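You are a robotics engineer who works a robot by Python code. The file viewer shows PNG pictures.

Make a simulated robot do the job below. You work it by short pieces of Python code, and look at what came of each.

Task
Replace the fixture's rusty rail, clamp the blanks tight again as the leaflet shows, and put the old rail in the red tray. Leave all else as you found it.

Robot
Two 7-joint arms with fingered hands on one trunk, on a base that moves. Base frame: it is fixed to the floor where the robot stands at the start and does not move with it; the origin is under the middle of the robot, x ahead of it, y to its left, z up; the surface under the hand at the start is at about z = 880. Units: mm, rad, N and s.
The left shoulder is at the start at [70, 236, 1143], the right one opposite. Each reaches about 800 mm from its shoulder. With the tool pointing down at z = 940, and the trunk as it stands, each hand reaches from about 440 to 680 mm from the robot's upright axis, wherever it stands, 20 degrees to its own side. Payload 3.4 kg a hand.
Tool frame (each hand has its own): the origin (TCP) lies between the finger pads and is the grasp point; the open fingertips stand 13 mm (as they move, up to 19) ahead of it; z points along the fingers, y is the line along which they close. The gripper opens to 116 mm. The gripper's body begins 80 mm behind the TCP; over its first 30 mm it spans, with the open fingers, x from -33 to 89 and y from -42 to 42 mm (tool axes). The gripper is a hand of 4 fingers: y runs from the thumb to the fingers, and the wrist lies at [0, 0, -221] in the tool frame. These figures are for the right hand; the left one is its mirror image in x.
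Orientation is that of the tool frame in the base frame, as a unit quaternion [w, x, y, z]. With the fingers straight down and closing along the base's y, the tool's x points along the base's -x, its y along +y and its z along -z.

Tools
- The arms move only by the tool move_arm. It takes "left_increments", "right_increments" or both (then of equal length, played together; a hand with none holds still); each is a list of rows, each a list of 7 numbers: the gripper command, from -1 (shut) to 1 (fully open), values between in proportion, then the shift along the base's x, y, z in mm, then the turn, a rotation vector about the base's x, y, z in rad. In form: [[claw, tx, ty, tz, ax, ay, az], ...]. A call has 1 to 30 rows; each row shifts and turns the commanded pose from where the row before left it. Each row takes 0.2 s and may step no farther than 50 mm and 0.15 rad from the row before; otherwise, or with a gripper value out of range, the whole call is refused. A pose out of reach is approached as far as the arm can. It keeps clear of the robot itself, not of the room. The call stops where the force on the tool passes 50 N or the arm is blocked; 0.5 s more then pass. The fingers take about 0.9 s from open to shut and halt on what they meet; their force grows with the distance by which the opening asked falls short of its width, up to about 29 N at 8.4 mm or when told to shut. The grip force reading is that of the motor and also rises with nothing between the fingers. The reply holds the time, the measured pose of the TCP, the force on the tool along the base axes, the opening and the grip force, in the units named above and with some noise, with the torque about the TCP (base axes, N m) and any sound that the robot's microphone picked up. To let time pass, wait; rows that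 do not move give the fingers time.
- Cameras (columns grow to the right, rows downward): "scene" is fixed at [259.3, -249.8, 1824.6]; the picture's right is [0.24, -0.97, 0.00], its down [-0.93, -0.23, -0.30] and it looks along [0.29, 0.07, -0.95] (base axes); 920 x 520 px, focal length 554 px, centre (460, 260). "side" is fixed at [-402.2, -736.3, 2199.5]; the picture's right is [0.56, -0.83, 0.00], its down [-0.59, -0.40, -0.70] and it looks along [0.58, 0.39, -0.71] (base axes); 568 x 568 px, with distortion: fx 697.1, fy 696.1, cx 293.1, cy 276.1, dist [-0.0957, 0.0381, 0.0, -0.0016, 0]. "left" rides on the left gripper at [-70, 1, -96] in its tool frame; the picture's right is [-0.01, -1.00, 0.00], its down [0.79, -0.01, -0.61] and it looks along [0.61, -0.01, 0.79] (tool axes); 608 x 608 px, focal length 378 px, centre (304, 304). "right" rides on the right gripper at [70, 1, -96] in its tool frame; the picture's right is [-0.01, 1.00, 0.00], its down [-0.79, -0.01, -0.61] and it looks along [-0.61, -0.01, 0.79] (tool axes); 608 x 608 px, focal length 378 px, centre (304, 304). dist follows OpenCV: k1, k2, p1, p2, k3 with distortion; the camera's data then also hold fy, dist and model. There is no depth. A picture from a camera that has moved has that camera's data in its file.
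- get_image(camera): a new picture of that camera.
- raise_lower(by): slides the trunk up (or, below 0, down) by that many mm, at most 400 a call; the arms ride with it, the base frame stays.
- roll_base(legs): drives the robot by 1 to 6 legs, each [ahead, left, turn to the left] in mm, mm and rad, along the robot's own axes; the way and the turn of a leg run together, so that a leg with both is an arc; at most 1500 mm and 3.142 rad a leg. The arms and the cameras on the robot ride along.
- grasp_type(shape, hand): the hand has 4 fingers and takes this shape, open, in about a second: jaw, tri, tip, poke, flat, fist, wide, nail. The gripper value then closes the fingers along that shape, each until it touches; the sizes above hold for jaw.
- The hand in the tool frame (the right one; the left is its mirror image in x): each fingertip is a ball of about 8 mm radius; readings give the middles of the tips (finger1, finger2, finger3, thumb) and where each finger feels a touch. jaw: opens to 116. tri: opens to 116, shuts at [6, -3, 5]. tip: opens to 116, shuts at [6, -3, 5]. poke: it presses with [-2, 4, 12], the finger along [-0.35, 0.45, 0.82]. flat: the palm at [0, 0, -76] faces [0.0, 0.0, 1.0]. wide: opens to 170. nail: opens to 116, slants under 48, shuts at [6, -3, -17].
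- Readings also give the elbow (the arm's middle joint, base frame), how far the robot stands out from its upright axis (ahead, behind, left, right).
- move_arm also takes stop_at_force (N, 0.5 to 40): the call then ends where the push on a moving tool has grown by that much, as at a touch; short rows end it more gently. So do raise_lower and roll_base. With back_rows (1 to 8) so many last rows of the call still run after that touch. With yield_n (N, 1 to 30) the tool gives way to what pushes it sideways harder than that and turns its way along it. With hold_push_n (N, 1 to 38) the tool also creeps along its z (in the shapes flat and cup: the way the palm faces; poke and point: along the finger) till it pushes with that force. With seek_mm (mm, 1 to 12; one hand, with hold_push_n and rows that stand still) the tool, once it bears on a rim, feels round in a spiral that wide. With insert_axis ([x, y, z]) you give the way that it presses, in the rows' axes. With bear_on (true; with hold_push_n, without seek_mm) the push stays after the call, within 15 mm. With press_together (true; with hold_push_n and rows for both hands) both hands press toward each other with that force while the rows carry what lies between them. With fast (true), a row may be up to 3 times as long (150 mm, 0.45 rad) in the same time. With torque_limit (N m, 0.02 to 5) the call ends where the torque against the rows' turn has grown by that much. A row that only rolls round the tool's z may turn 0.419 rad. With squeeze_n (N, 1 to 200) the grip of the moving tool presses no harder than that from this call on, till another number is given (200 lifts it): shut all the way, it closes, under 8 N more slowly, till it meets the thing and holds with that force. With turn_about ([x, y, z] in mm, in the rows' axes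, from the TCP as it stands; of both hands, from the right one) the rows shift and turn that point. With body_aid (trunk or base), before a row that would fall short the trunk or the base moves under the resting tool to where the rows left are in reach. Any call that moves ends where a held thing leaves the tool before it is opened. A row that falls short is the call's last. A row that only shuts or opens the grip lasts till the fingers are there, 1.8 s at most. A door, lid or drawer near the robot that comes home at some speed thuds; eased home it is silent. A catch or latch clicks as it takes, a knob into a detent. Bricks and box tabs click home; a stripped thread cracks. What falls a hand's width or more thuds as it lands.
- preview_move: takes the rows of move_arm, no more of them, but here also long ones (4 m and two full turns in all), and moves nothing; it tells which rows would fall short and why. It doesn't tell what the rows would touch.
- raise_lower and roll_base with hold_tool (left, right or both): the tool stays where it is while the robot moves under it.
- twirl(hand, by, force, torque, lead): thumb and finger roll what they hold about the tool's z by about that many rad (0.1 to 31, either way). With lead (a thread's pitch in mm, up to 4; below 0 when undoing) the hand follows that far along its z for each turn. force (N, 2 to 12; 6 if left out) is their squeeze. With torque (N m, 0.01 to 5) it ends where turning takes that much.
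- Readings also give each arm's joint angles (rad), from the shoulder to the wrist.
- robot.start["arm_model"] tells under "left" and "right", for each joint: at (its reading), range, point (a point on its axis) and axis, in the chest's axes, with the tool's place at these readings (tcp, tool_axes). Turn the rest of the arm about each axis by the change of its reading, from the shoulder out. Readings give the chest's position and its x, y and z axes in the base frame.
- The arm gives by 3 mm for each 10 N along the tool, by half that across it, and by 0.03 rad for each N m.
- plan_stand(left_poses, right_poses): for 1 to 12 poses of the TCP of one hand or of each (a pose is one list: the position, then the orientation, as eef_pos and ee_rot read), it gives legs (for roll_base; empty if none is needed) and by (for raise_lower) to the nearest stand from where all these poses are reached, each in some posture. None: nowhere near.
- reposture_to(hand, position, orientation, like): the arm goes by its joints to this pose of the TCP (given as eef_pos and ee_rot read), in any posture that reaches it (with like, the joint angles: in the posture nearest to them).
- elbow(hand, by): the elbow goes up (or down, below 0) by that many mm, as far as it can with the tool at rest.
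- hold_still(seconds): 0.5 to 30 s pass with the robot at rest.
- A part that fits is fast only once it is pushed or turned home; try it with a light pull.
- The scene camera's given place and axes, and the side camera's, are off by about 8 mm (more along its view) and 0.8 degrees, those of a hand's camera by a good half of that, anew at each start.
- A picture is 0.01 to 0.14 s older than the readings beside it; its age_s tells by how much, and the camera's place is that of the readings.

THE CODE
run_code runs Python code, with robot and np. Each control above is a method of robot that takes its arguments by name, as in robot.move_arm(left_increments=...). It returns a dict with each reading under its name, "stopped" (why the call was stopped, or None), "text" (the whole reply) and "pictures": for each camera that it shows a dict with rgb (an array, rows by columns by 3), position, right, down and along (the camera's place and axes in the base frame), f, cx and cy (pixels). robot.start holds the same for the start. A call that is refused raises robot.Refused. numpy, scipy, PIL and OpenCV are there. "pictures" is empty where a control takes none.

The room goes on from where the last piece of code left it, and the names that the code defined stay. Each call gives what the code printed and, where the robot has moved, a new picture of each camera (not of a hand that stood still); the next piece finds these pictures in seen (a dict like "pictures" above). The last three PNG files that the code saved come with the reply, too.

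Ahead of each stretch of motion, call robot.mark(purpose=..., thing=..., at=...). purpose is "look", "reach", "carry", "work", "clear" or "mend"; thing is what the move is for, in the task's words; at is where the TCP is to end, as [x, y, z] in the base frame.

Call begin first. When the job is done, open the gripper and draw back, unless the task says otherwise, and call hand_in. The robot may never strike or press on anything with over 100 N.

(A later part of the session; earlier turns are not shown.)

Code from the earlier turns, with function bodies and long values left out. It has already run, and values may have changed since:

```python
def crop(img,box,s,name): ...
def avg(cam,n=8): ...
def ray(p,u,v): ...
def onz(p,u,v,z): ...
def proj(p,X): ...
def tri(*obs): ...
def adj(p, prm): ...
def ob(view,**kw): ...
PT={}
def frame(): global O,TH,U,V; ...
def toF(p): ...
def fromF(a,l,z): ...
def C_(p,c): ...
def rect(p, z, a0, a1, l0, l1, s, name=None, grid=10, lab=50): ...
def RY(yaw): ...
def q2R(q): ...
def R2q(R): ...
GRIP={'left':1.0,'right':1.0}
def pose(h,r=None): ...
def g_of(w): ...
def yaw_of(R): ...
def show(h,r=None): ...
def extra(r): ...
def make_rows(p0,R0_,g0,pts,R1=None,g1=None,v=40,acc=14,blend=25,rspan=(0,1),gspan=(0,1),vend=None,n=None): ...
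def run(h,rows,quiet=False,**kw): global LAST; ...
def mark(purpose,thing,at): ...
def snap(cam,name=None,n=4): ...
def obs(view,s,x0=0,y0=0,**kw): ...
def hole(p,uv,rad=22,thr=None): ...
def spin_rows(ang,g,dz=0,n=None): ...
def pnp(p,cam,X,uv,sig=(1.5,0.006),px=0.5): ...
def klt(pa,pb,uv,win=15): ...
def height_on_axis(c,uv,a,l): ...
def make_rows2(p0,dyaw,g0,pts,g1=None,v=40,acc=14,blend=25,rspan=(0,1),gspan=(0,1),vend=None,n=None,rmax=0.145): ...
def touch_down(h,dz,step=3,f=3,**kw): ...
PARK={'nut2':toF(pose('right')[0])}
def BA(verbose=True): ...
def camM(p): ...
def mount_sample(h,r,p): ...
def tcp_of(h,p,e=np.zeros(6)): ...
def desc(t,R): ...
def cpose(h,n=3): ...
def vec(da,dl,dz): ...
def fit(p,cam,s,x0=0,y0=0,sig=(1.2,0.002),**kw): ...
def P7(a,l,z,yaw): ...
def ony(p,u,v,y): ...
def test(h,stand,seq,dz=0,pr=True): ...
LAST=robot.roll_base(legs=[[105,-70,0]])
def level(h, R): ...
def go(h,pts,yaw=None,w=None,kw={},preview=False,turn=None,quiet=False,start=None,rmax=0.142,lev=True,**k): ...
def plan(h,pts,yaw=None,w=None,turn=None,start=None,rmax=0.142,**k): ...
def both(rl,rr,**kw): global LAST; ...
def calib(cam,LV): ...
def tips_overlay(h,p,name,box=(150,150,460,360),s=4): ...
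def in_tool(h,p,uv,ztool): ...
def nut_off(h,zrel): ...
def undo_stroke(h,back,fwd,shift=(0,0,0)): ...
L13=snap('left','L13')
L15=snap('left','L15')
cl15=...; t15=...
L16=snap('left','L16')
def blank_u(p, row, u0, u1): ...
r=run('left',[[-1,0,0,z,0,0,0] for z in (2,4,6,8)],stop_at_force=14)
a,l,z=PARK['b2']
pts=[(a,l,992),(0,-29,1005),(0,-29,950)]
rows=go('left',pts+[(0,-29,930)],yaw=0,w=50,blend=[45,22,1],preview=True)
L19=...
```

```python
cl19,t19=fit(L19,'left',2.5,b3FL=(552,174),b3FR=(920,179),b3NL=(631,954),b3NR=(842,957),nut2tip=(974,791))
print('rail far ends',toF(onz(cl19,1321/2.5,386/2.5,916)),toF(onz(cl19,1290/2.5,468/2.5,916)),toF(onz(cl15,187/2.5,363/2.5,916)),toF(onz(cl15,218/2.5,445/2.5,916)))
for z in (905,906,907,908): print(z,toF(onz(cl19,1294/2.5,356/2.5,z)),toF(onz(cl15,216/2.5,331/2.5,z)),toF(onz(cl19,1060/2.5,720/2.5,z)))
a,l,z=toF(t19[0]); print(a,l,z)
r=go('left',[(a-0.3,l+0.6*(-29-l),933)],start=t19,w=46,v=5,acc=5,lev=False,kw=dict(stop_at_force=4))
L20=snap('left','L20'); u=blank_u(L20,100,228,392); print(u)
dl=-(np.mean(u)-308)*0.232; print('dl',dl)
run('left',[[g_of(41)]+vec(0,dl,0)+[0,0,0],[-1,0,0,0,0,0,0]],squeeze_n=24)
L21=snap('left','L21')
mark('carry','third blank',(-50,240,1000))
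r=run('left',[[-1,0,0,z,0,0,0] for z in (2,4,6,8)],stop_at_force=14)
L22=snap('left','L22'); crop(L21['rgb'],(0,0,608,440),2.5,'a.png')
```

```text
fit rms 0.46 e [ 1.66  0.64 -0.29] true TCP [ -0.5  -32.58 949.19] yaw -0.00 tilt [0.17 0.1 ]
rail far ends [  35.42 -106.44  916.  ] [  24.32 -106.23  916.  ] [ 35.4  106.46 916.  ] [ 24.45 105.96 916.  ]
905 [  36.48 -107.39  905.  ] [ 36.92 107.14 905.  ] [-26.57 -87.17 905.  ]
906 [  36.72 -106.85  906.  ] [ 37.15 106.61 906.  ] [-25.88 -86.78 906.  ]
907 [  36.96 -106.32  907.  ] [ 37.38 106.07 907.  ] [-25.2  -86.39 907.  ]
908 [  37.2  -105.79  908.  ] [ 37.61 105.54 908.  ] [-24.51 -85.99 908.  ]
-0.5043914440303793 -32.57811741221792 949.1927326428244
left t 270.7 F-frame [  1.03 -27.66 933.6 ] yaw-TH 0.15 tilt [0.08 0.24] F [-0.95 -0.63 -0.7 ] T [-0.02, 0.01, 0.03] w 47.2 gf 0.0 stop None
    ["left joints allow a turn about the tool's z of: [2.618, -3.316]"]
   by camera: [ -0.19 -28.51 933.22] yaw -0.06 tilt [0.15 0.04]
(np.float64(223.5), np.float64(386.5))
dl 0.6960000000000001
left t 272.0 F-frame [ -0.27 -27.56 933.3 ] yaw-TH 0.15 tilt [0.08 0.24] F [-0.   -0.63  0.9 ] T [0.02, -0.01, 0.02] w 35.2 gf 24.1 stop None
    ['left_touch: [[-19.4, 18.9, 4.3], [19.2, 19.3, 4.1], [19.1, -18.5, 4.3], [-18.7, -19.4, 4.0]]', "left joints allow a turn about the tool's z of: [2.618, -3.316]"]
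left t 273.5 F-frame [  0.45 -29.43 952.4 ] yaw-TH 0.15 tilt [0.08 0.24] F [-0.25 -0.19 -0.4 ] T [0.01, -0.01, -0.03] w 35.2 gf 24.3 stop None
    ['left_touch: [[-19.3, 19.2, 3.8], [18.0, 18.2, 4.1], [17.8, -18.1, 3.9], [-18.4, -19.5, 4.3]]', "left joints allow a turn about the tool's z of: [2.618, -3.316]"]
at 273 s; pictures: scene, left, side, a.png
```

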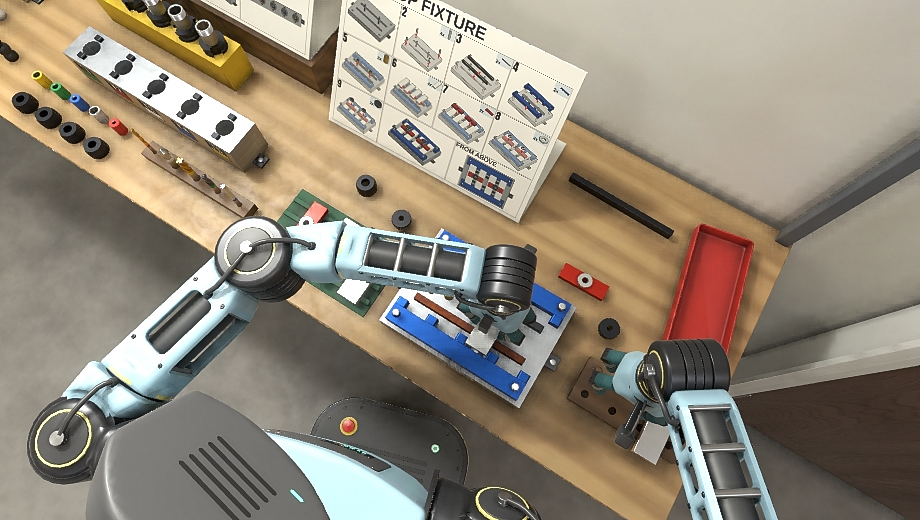

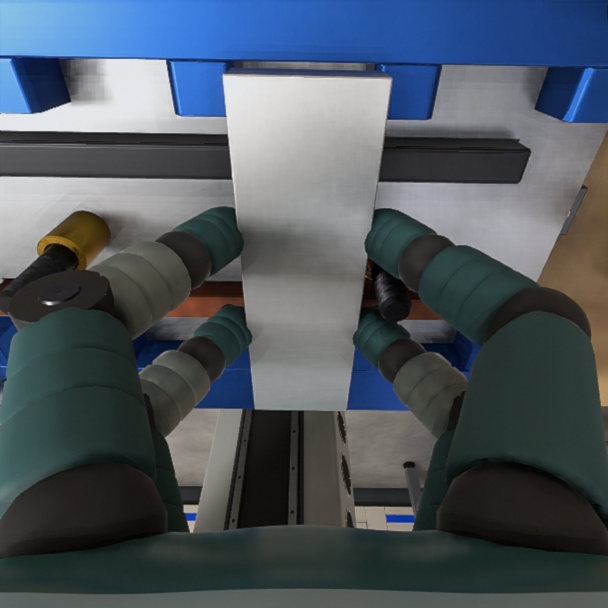

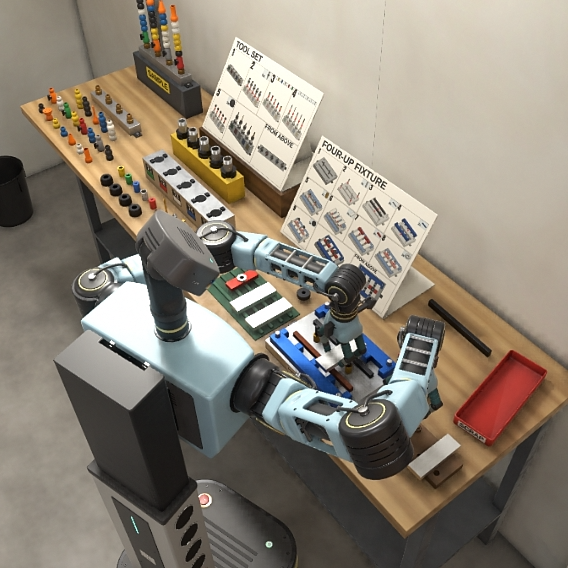

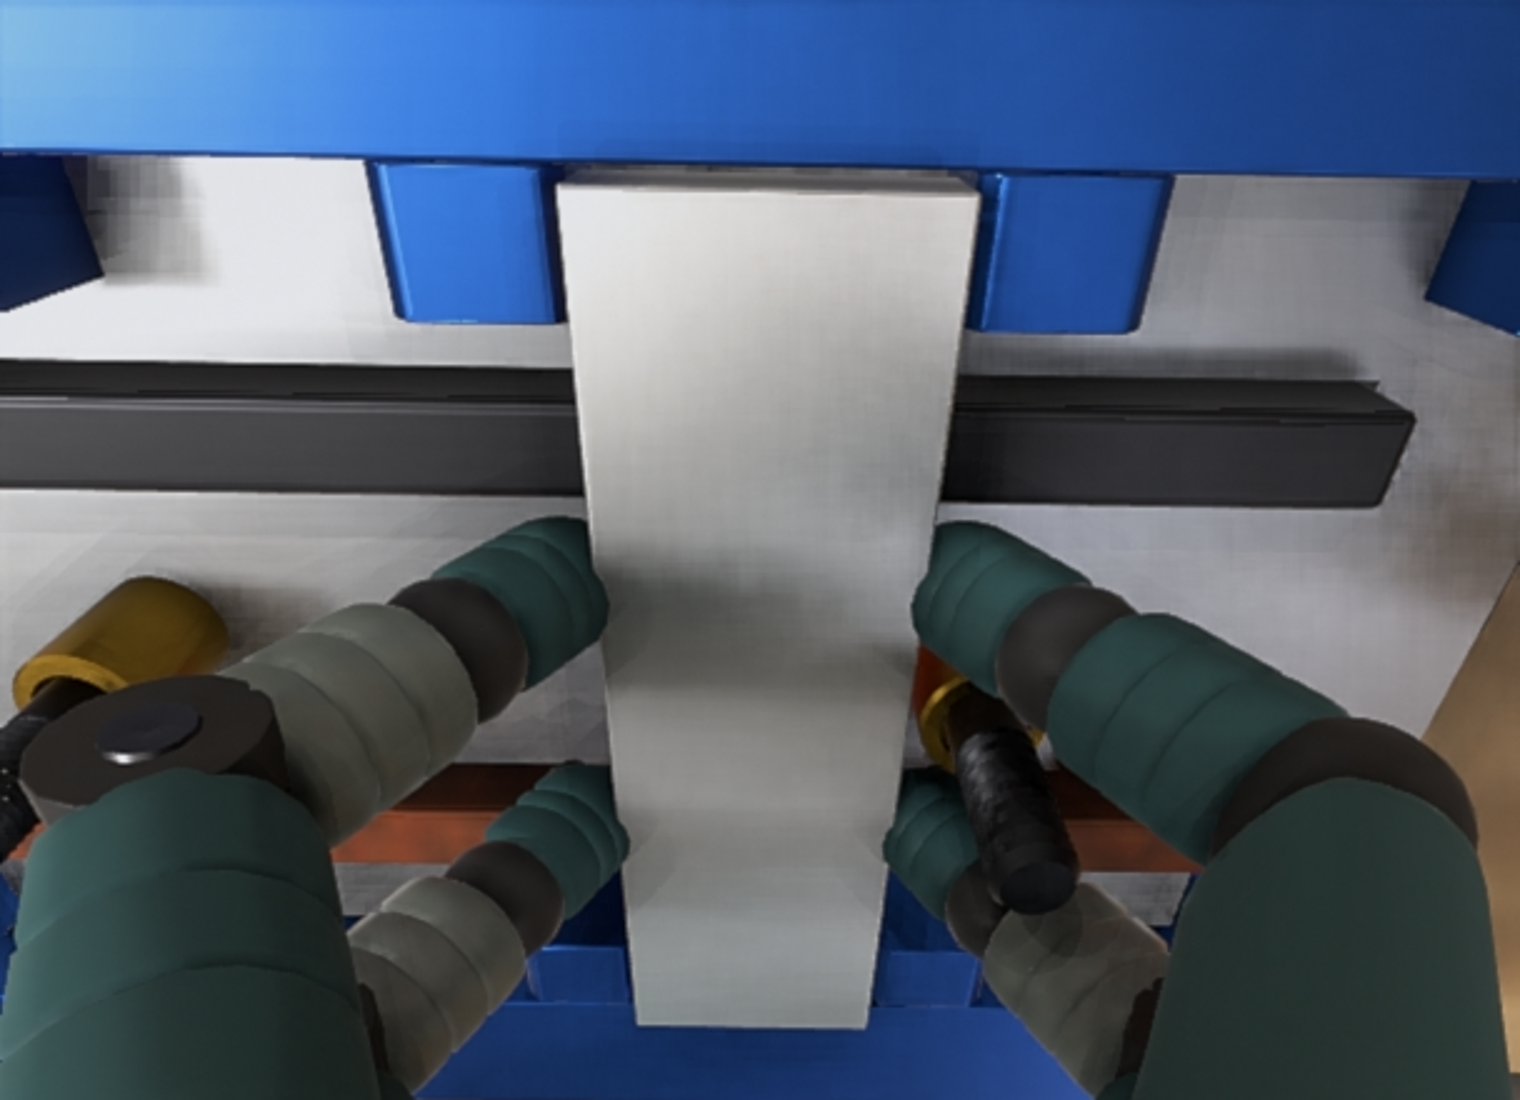

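```python
a,l,z=toF(cpose('left')[0])
rl=plan('left',[(a,l,1000),(-60,240,1000)],yaw=0,blend=18)
rr=plan('right',[(-29,0,1005),(-29,0,952)],yaw=np.pi/2,w=22,blend=30,rspan=(0,0.85))
rr=[[GRIP['right'],0,0,0,0,0,0]]*2+rr
print(len(rl),len(rr))
mark('reach','rusty rail',(-29,0,922))
both(rl,rr)
R20=snap('right','R20'); crop(R20['rgb'],(0,0,608,440),2.5,'a.png'); print(LAST['right_fingertips'],LAST['right_joint angles'],desc(*cpose('right')))
```

```text
11 19
left t 278.4 F-frame [ -57.65  243.27 1000.6 ] yaw-TH 0.15 tilt [0.09 0.13] F [ 0.19 -0.89 -1.  ] T [0.0, 0.01, -0.01] w 35.2 gf 23.3 stop None
right t 278.4 F-frame [-28.26   0.6  951.  ] yaw-TH 90.07 tilt [ 0.19 -0.13] F [0.29 0.41 0.  ] T [0.0, 0.01, -0.01] w 21.7 gf 0.0 stop None
['left_touch: [[-19.6, 18.8, 4.0], [19.2, 18.8, 3.5], [19.2, -18.4, 3.2], [-18.9, -18.9, 4.1]]', "left joints allow a turn about the tool's z of: [2.443, -3.491]", "right joints allow a turn about the tool's z of: [1.571, -4.538]"]
[[18.5, 19.2, 5.0], [-19.1, 18.6, 4.3], [-18.7, -19.4, 4.6], [17.5, -18.5, 5.5]] [-0.728, 2.398, 0.813, 2.311, -1.185, 1.119, 1.56] [-28.62   0.53 950.45] yaw 90.07 tilt [ 0.2  -0.04]
at 278 s; pictures: scene, right, left, side, a.png
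```

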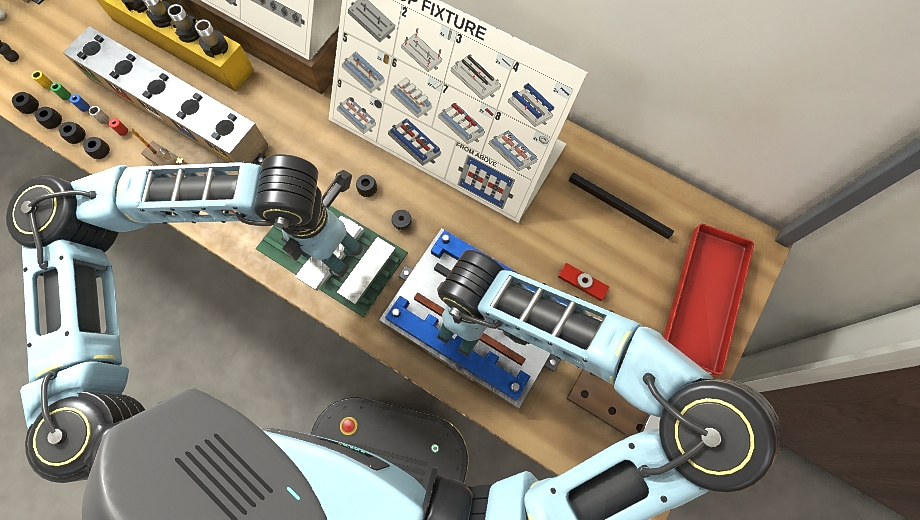

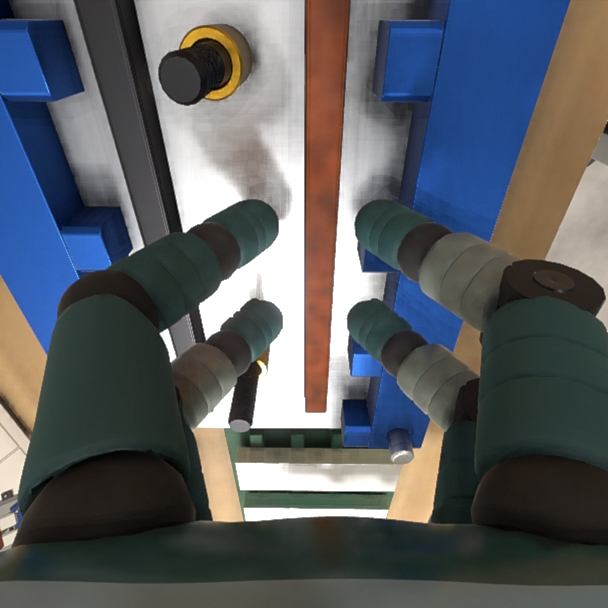

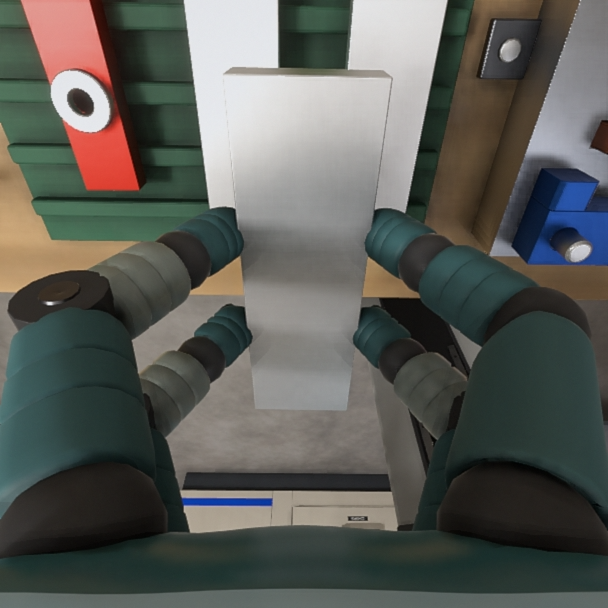

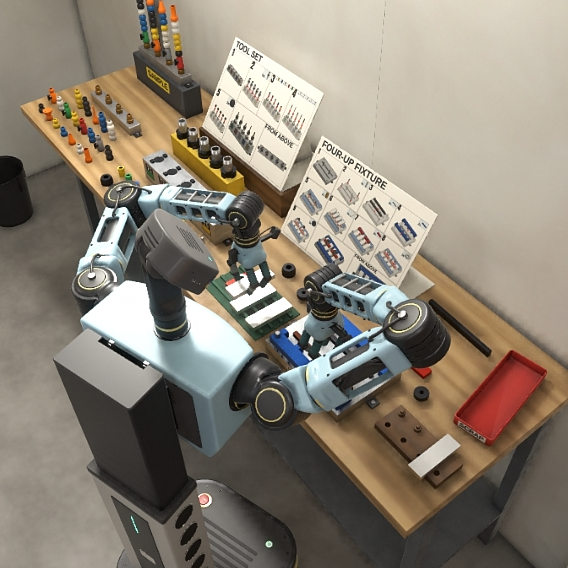

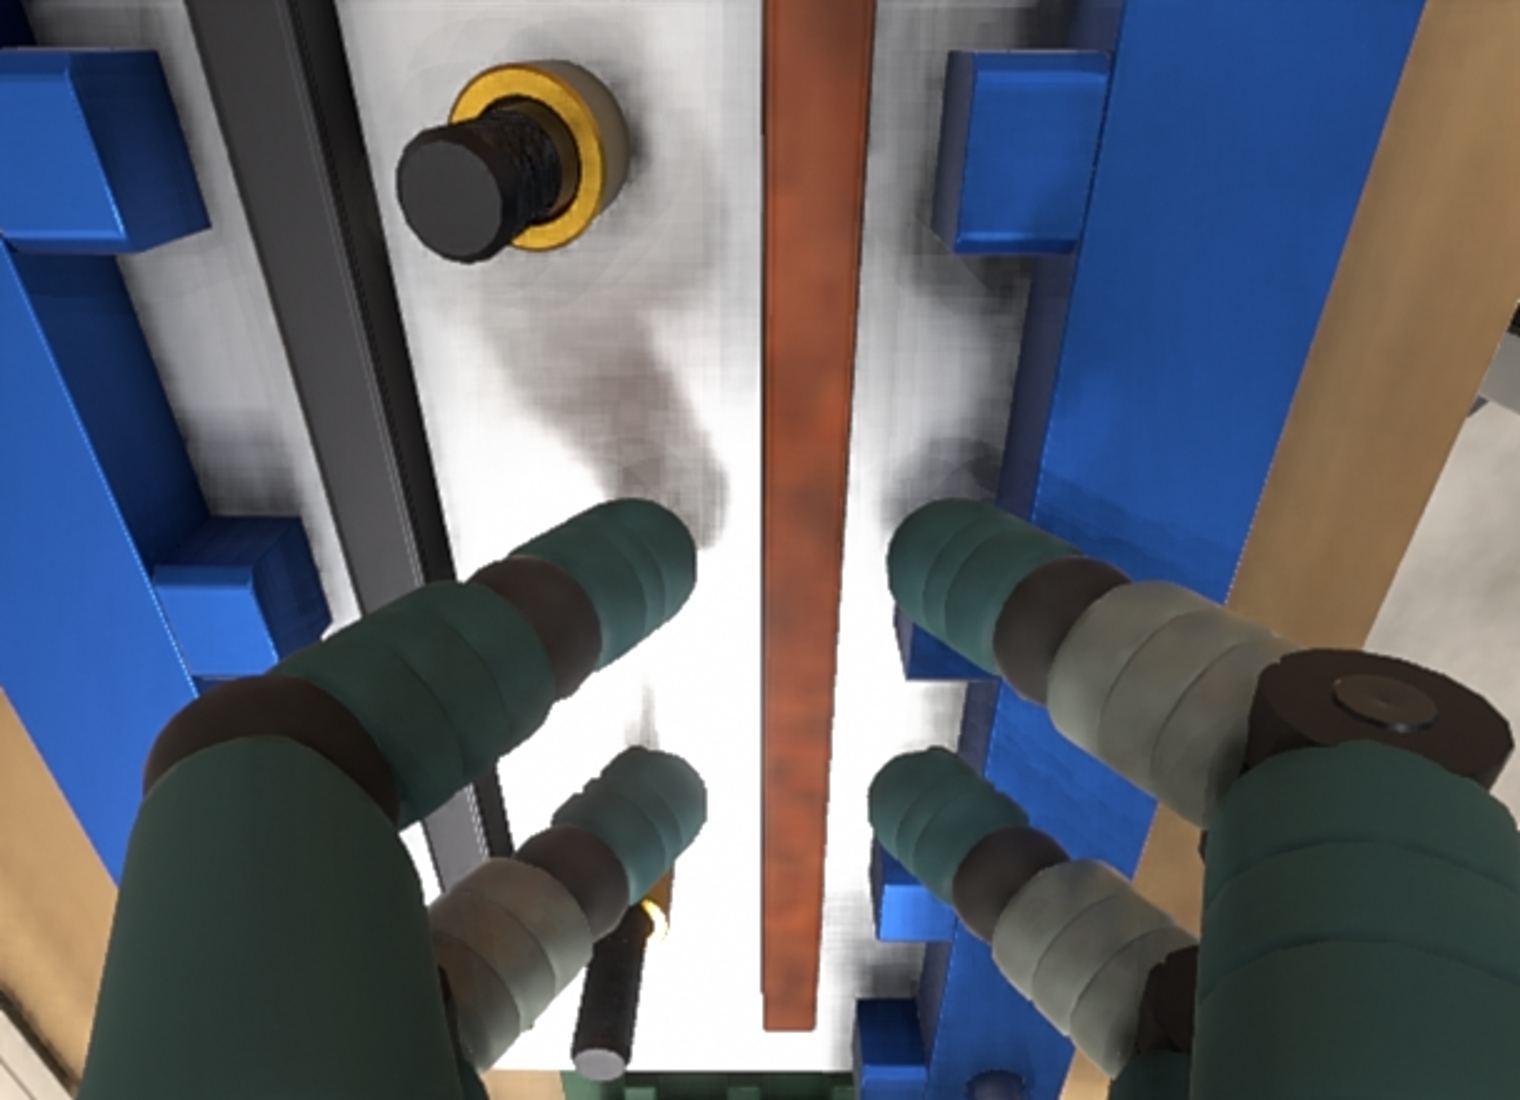

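```python
PT['nut2tip']=fromF(-0.15,-58,959.4)
c20,t20=fit(R20,'right',2.5,nut2tip=(449,199),nut1tip=(600,1064),NL=(401.7*2.5,456.5*2.5))
for nm,(u,v,z) in dict(railI0=(765,10,916),railO0=(873,10,916),railI1=(764,1030,916),railO1=(814,1030,916),combin0=(1124,0,927.4),combin1=(1040,490,927.4),combout0=(1425,0,927.4),combout1=(1230,600,927.4),
    toothR=(973,68,927.4),toothL=(958,238,927.4),toothRb=(948,50,908),toothLb=(932,225,908),farinner=(150,575,927.4),fartoothb=(209,228,908),fartoothb2=(301,518,908),t0b=(906,679,927)).items(): print(nm,toF(onz(c20,u/2.5,v/2.5,z)))
```

```text
fit rms 0.62 e [0.09 0.38 0.09] true TCP [-28.9    0.98 950.68] yaw 90.11 tilt [0.11 0.01]
railI0 [-25.75 -70.81 916.  ]
railO0 [-37.53 -70.8  916.  ]
railI1 [-25.88 108.3  916.  ]
railO1 [-37.09 108.27 916.  ]
combin0 [-61.32 -71.32 927.4 ]
combin1 [-61.95 -21.17 927.4 ]
combout0 [-91.1  -71.28 927.4 ]
combout1 [-91.69  -5.1  927.4 ]
toothR [-47.1 -65.9 927.4]
toothL [-47.5  -50.46 927.4 ]
toothRb [-47.38 -67.24 908.  ]
toothLb [-47.47 -49.09 908.  ]
farinner [ 60.    -8.92 927.4 ]
fartoothb [ 46.63 -48.82 908.  ]
fartoothb2 [ 46.41  -9.07 908.  ]
t0b [-47.14   8.39 927.  ]
at 278 s; pictures: none, as the robot has not moved
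```

```python
r=go('right',[(-28.9,-0.3,944),(-28.9,-0.3,921.5)],start=t20,w=18,gspan=(0,0.25),v=4,acc=4,vend=1.5,blend=1,lev=False,kw=dict(stop_at_force=3.5))
R21=snap('right','R21'); crop(R21['rgb'],(0,0,608,440),2.5,'a.png'); print(LAST['right_fingertips'])
```

```text
right t 280.9 F-frame [-28.65  -0.16 926.1 ] yaw-TH 90.07 tilt [ 0.09 -0.07] F [-0.66  0.73  0.3 ] T [0.04, 0.01, -0.02] w 18.0 gf 0.1 stop stopped in row 10 (right hand): the force on the tool changed by as much as was asked; the commanded pose now lies on the row's line, as far along as the tool got
    ['left_touch: [[-19.2, 20.0, 4.6], [18.4, 19.9, 3.8], [19.3, -19.2, 4.4], [-18.8, -19.4, 3.9]]', 'right_touch: [-, [-18.6, 30.8, -4.2], -, -]', "right joints allow a turn about the tool's z of: [1.396, -4.538]", "stopped in row 10 (right hand): the force on the tool changed by as much as was asked; the commanded pose now lies on the row's line, as far along as the tool got"]
   by camera: [-28.85   1.14 927.19] yaw 90.02 tilt [ 0.14 -0.01]
[[18.4, 16.9, 5.2], [-19.0, 17.4, 5.9], [-18.5, -17.1, 3.9], [18.4, -16.9, 5.3]]
at 281 s; pictures: scene, right, side, a.png
```

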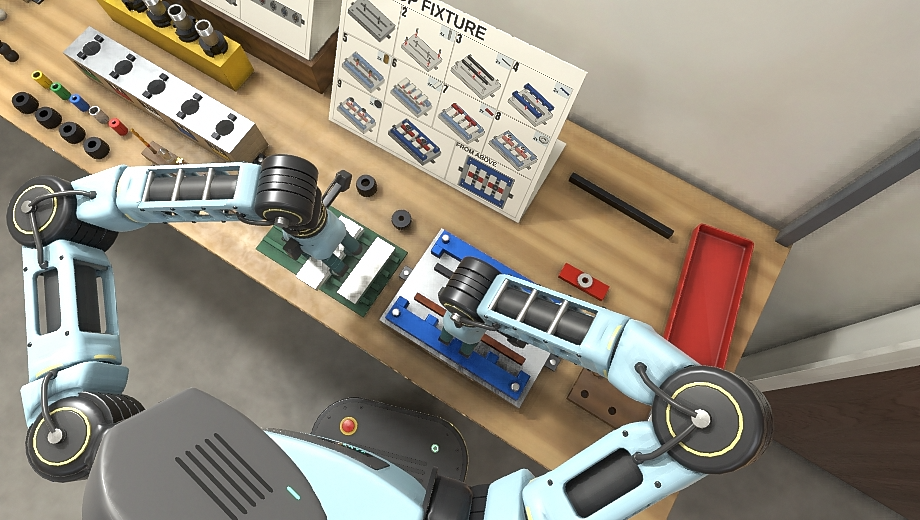

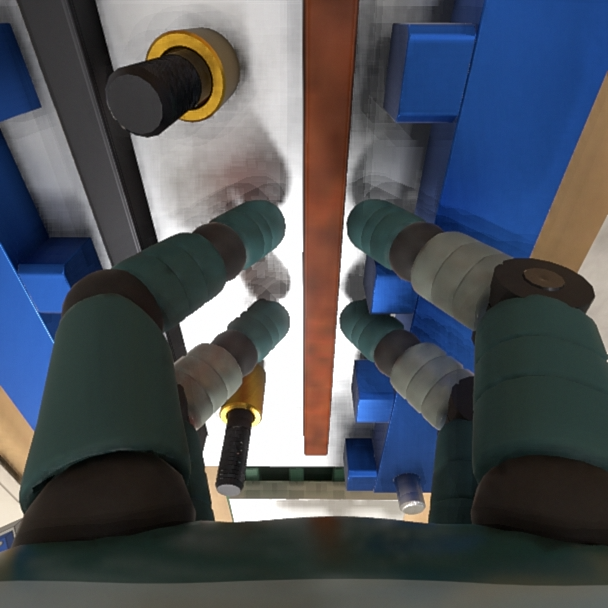

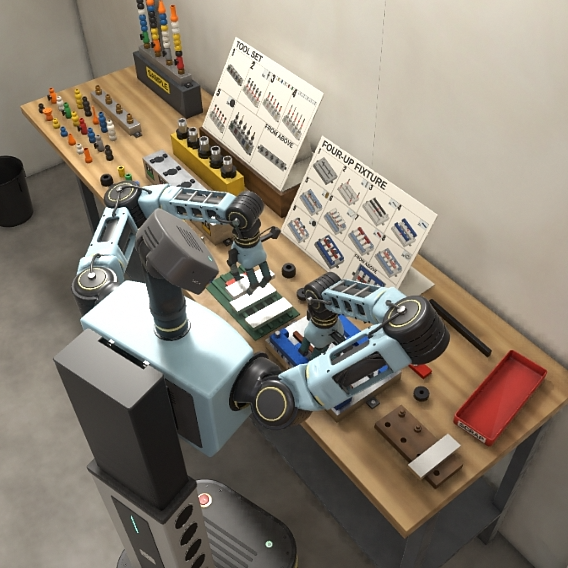

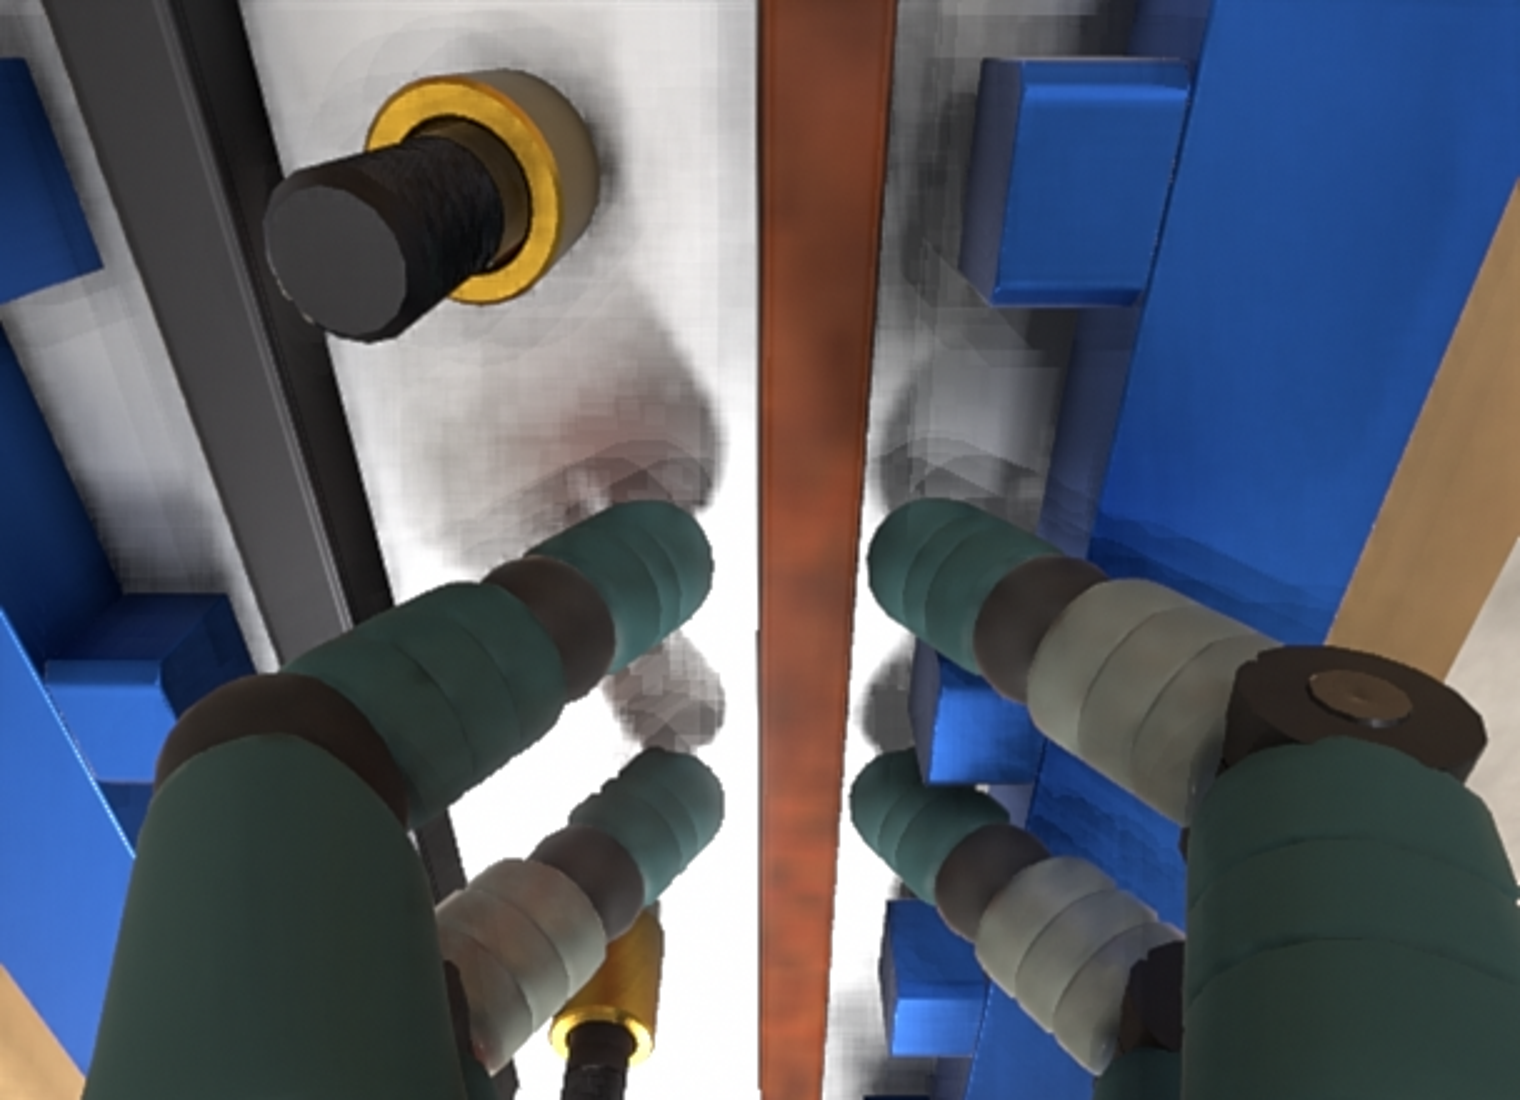

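```python
r=run('right',[[g_of(14)]+vec(-0.3,-0.3,0)+[0,0,0],[g_of(14)]+vec(0,0,-1.3)+[0,0,0],[g_of(14)]+vec(0,0,-1.3)+[0,0,0]],stop_at_force=6)
print(desc(*cpose('right')),LAST['right_fingertips'])
R22=snap('right','R22'); crop(R22['rgb'],(0,0,608,440),2.5,'a.png')
```

```text
right t 282.2 F-frame [-27.95  -0.03 925.4 ] yaw-TH 90.07 tilt [0.16 0.03] F [2.09 0.69 6.2 ] T [0.1, 0.21, -0.01] w 14.8 gf 0.1 stop None
    ['left_touch: [[-19.4, 19.2, 4.0], [18.7, 18.6, 5.0], [19.1, -18.5, 3.5], [-18.8, -19.5, 3.9]]', 'right_touch: [[19.7, 30.7, -4.5], [-18.5, 30.0, -4.9], -, -]', "right joints allow a turn about the tool's z of: [1.396, -4.538]"]
[-28.74  -0.14 925.77] yaw 90.11 tilt [ 0.08 -0.02] [[19.1, 14.7, 5.4], [-19.2, 15.1, 4.9], [-19.0, -15.4, 4.9], [18.7, -14.7, 4.3]]
at 282 s; pictures: scene, right, side, a.png
```

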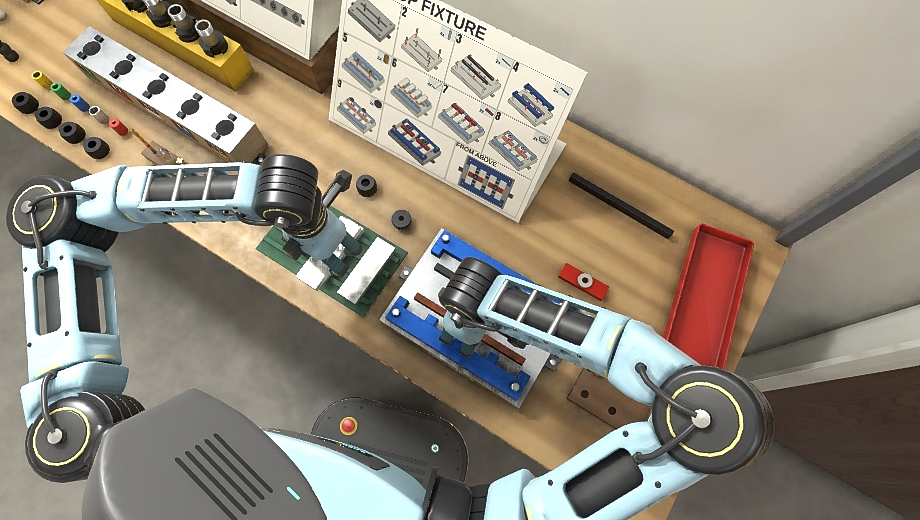

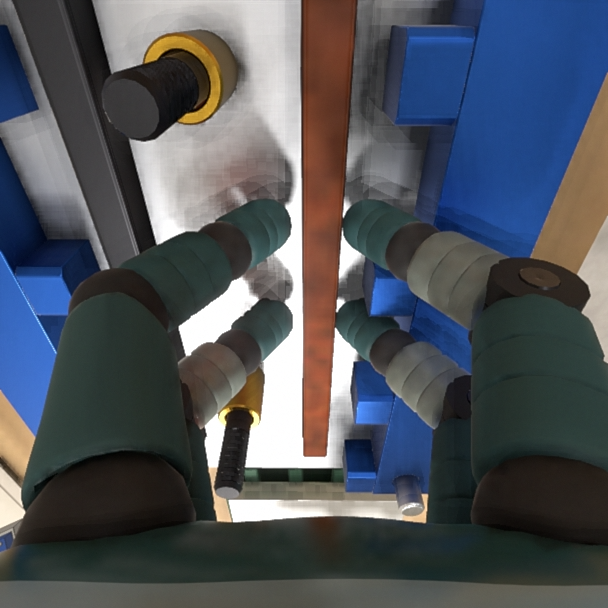

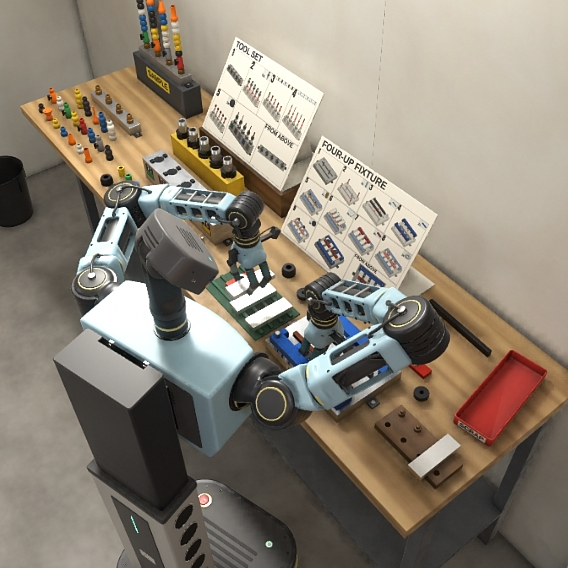

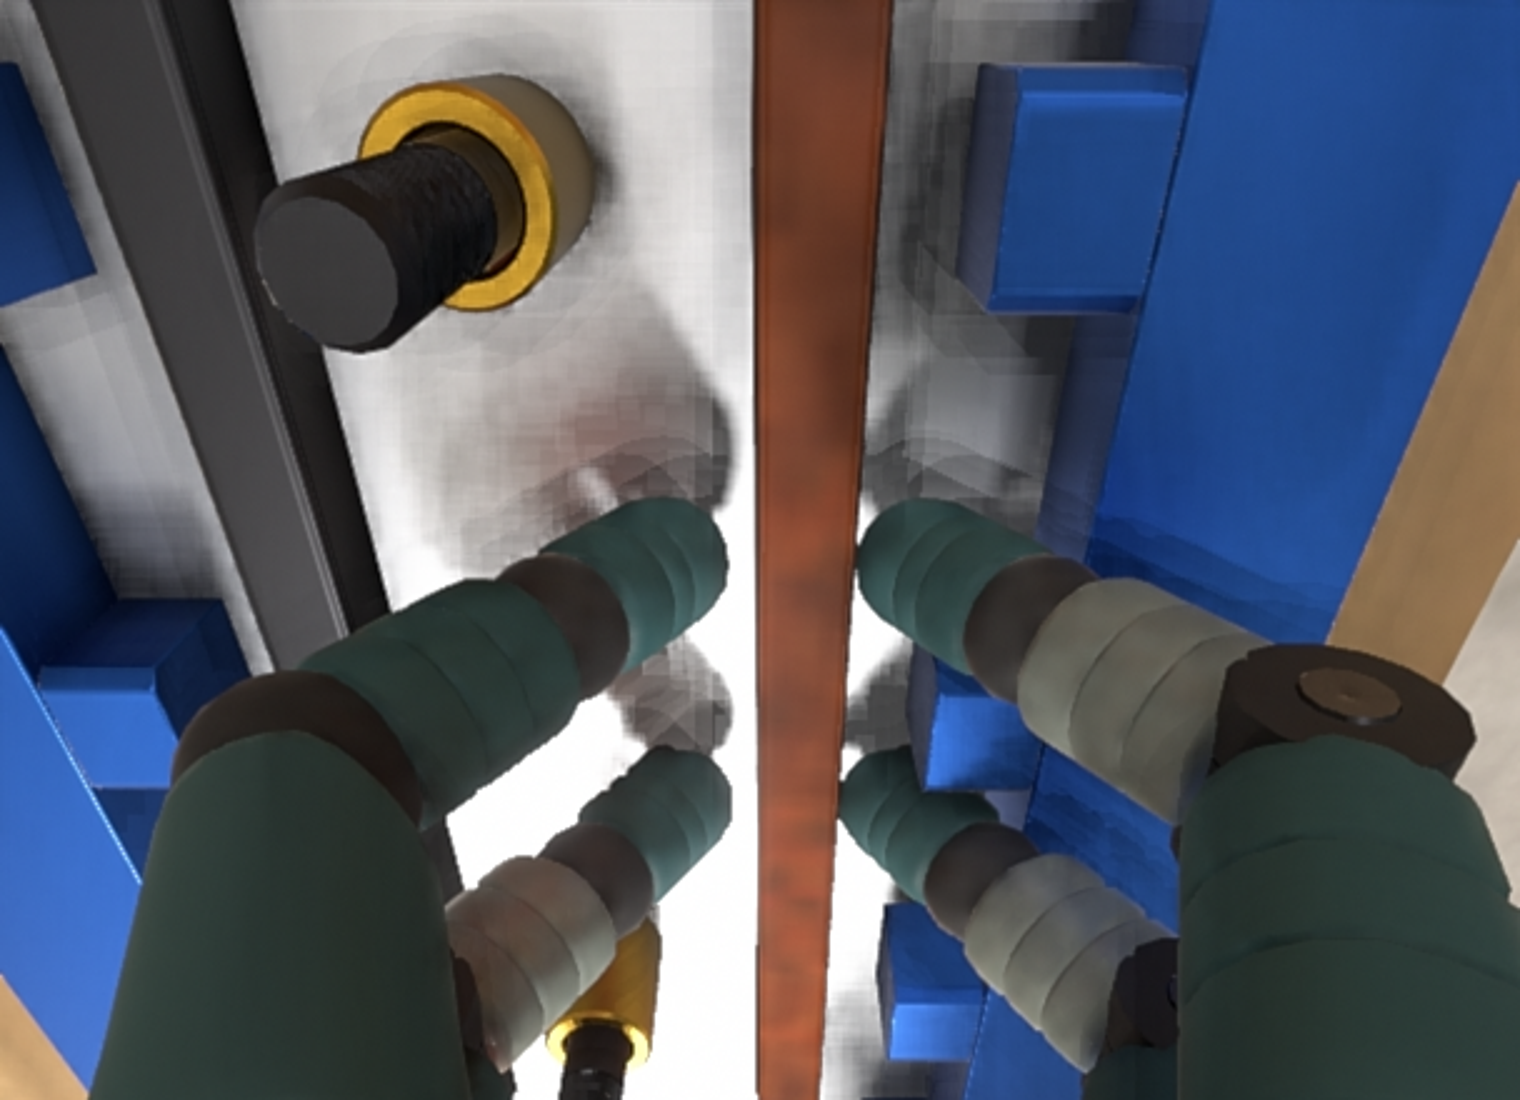

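```python
r=run('right',[[-1,0,0,0,0,0,0],[-1,0,0,0,0,0,0]],squeeze_n=24)
print(desc(*cpose('right')),LAST['right_fingertips'])
R23=snap('right','R23'); crop(R23['rgb'],(0,0,608,440),2.5,'a.png')
```

```text
right t 283.2 F-frame [-29.5    0.19 924.3 ] yaw-TH 90.07 tilt [ 0.25 -0.04] F [-1.04 -0.34  0.3 ] T [0.06, 0.05, -0.02] w 9.1 gf 23.7 stop None
    ['left_mean force: [0.31, 0.16, -1.69]', 'left_touch: [[-18.9, 19.7, 4.2], [19.0, 18.7, 3.9], [19.2, -19.0, 4.2], [-18.8, -19.6, 4.3]]', 'right_mean force: [0.32, 0.29, 2.53]', 'right_touch: [[18.3, 6.2, 4.4], [-18.9, 6.6, 4.5], [-19.4, -5.5, 3.0], [19.6, -6.2, 3.9]]', "right joints allow a turn about the tool's z of: [1.396, -4.538]"]
[-30.19   0.75 924.03] yaw 90.09 tilt [0.09 0.11] [[19.2, 10.7, 3.6], [-18.8, 11.1, 4.3], [-19.6, -10.4, 4.0], [19.0, -11.7, 4.4]]
at 283 s; pictures: scene, right, side, a.png
```

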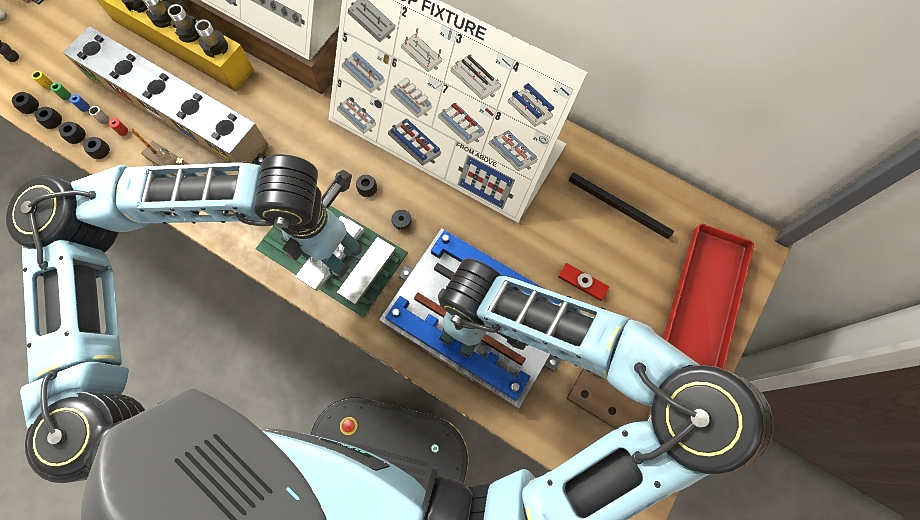

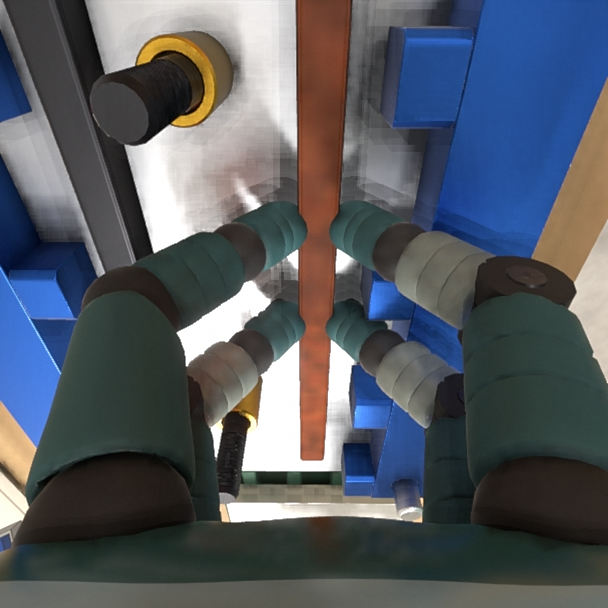

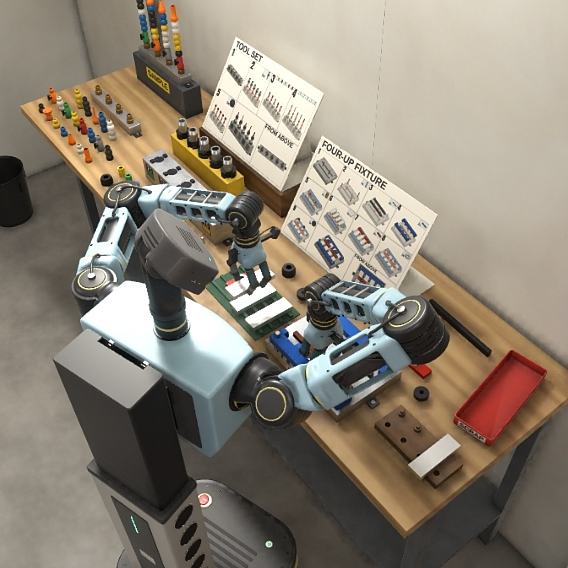

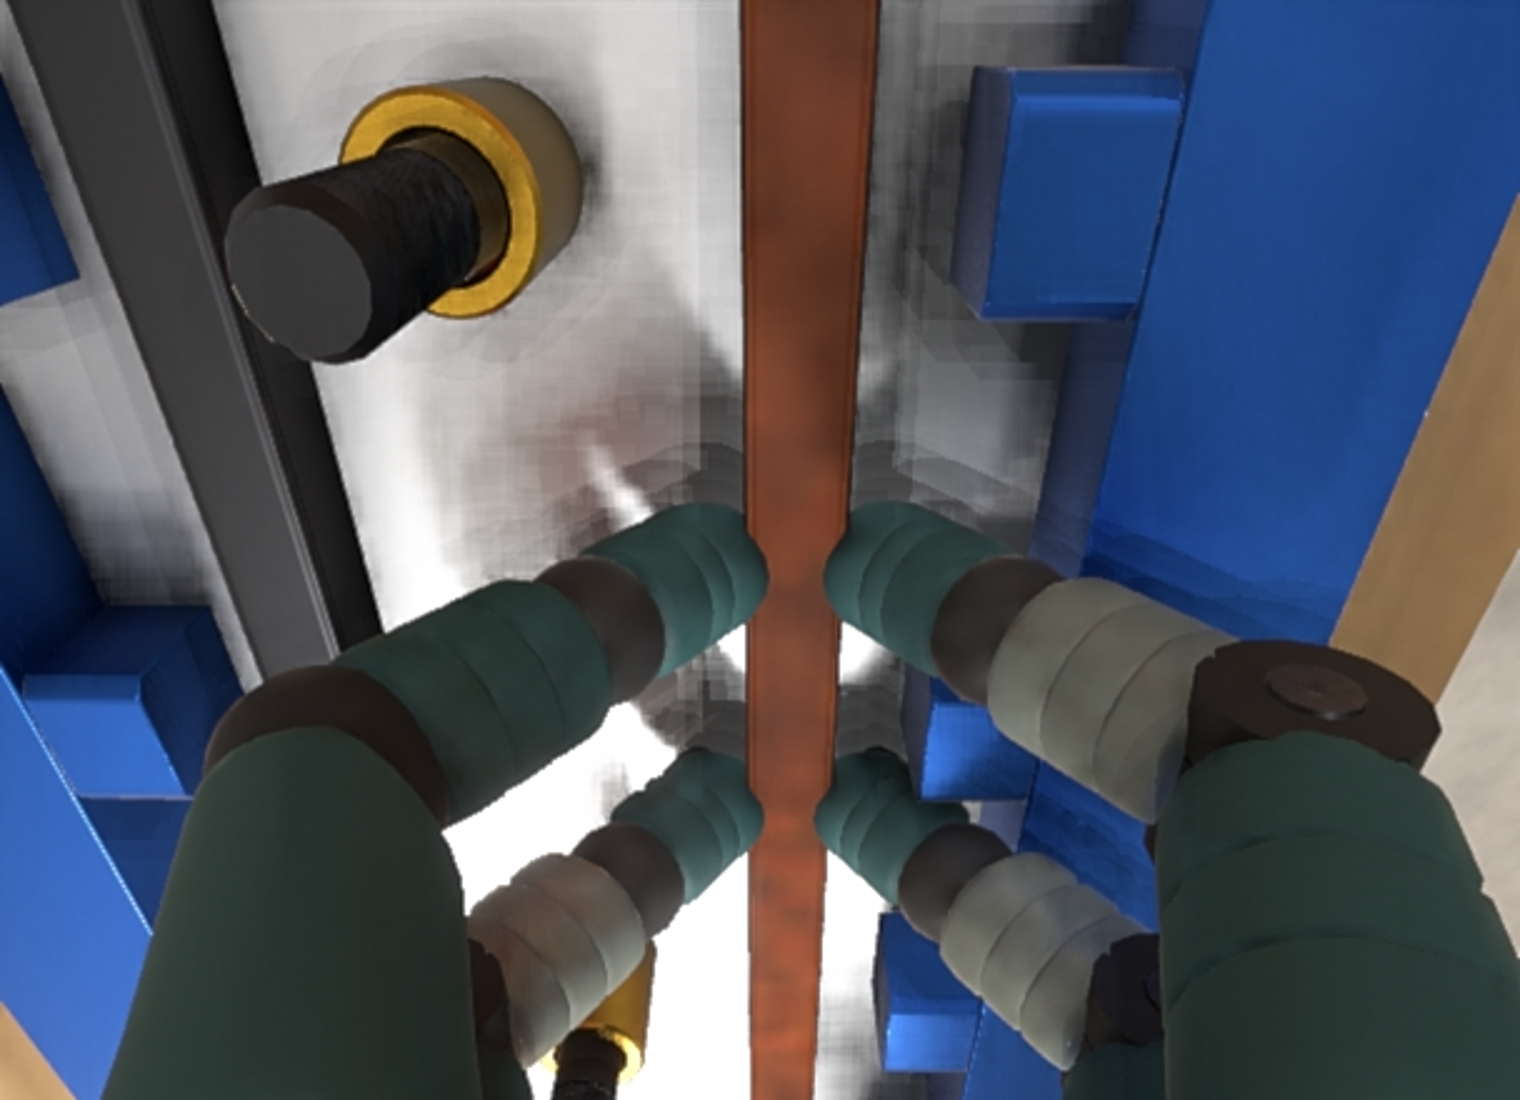

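```python
mark('work','rusty rail',(-30,0,950))
r=run('right',[[-1,0,0,z,0,0,0] for z in (2,3,3,4,6,8)],stop_at_force=15)
print(desc(*cpose('right')),LAST['right_fingertips'])
R24=snap('right','R24'); crop(R24['rgb'],(0,0,608,500),2.5,'a.png')
```

```text
right t 285.1 F-frame [-31.21   0.58 948.3 ] yaw-TH 90.07 tilt [ 0.19 -0.13] F [-0.69  0.51 -3.4 ] T [-0.02, 0.01, -0.05] w 9.1 gf 23.4 stop None
    ['left_touch: [[-18.8, 19.2, 3.7], [19.0, 18.4, 4.4], [18.5, -18.7, 3.8], [-18.9, -19.9, 3.0]]', 'right_touch: [[19.1, 6.3, 4.1], [-18.4, 6.0, 3.6], [-19.0, -7.0, 3.6], [19.1, -6.0, 4.4]]', "right joints allow a turn about the tool's z of: [1.396, -4.538]"]
[-29.08   1.07 948.53] yaw 90.03 tilt [0.24 0.02] [[19.2, 10.7, 3.6], [-18.8, 11.1, 4.3], [-19.6, -10.4, 4.0], [19.0, -11.7, 4.4]]
at 285 s; pictures: scene, right, side, a.png
```

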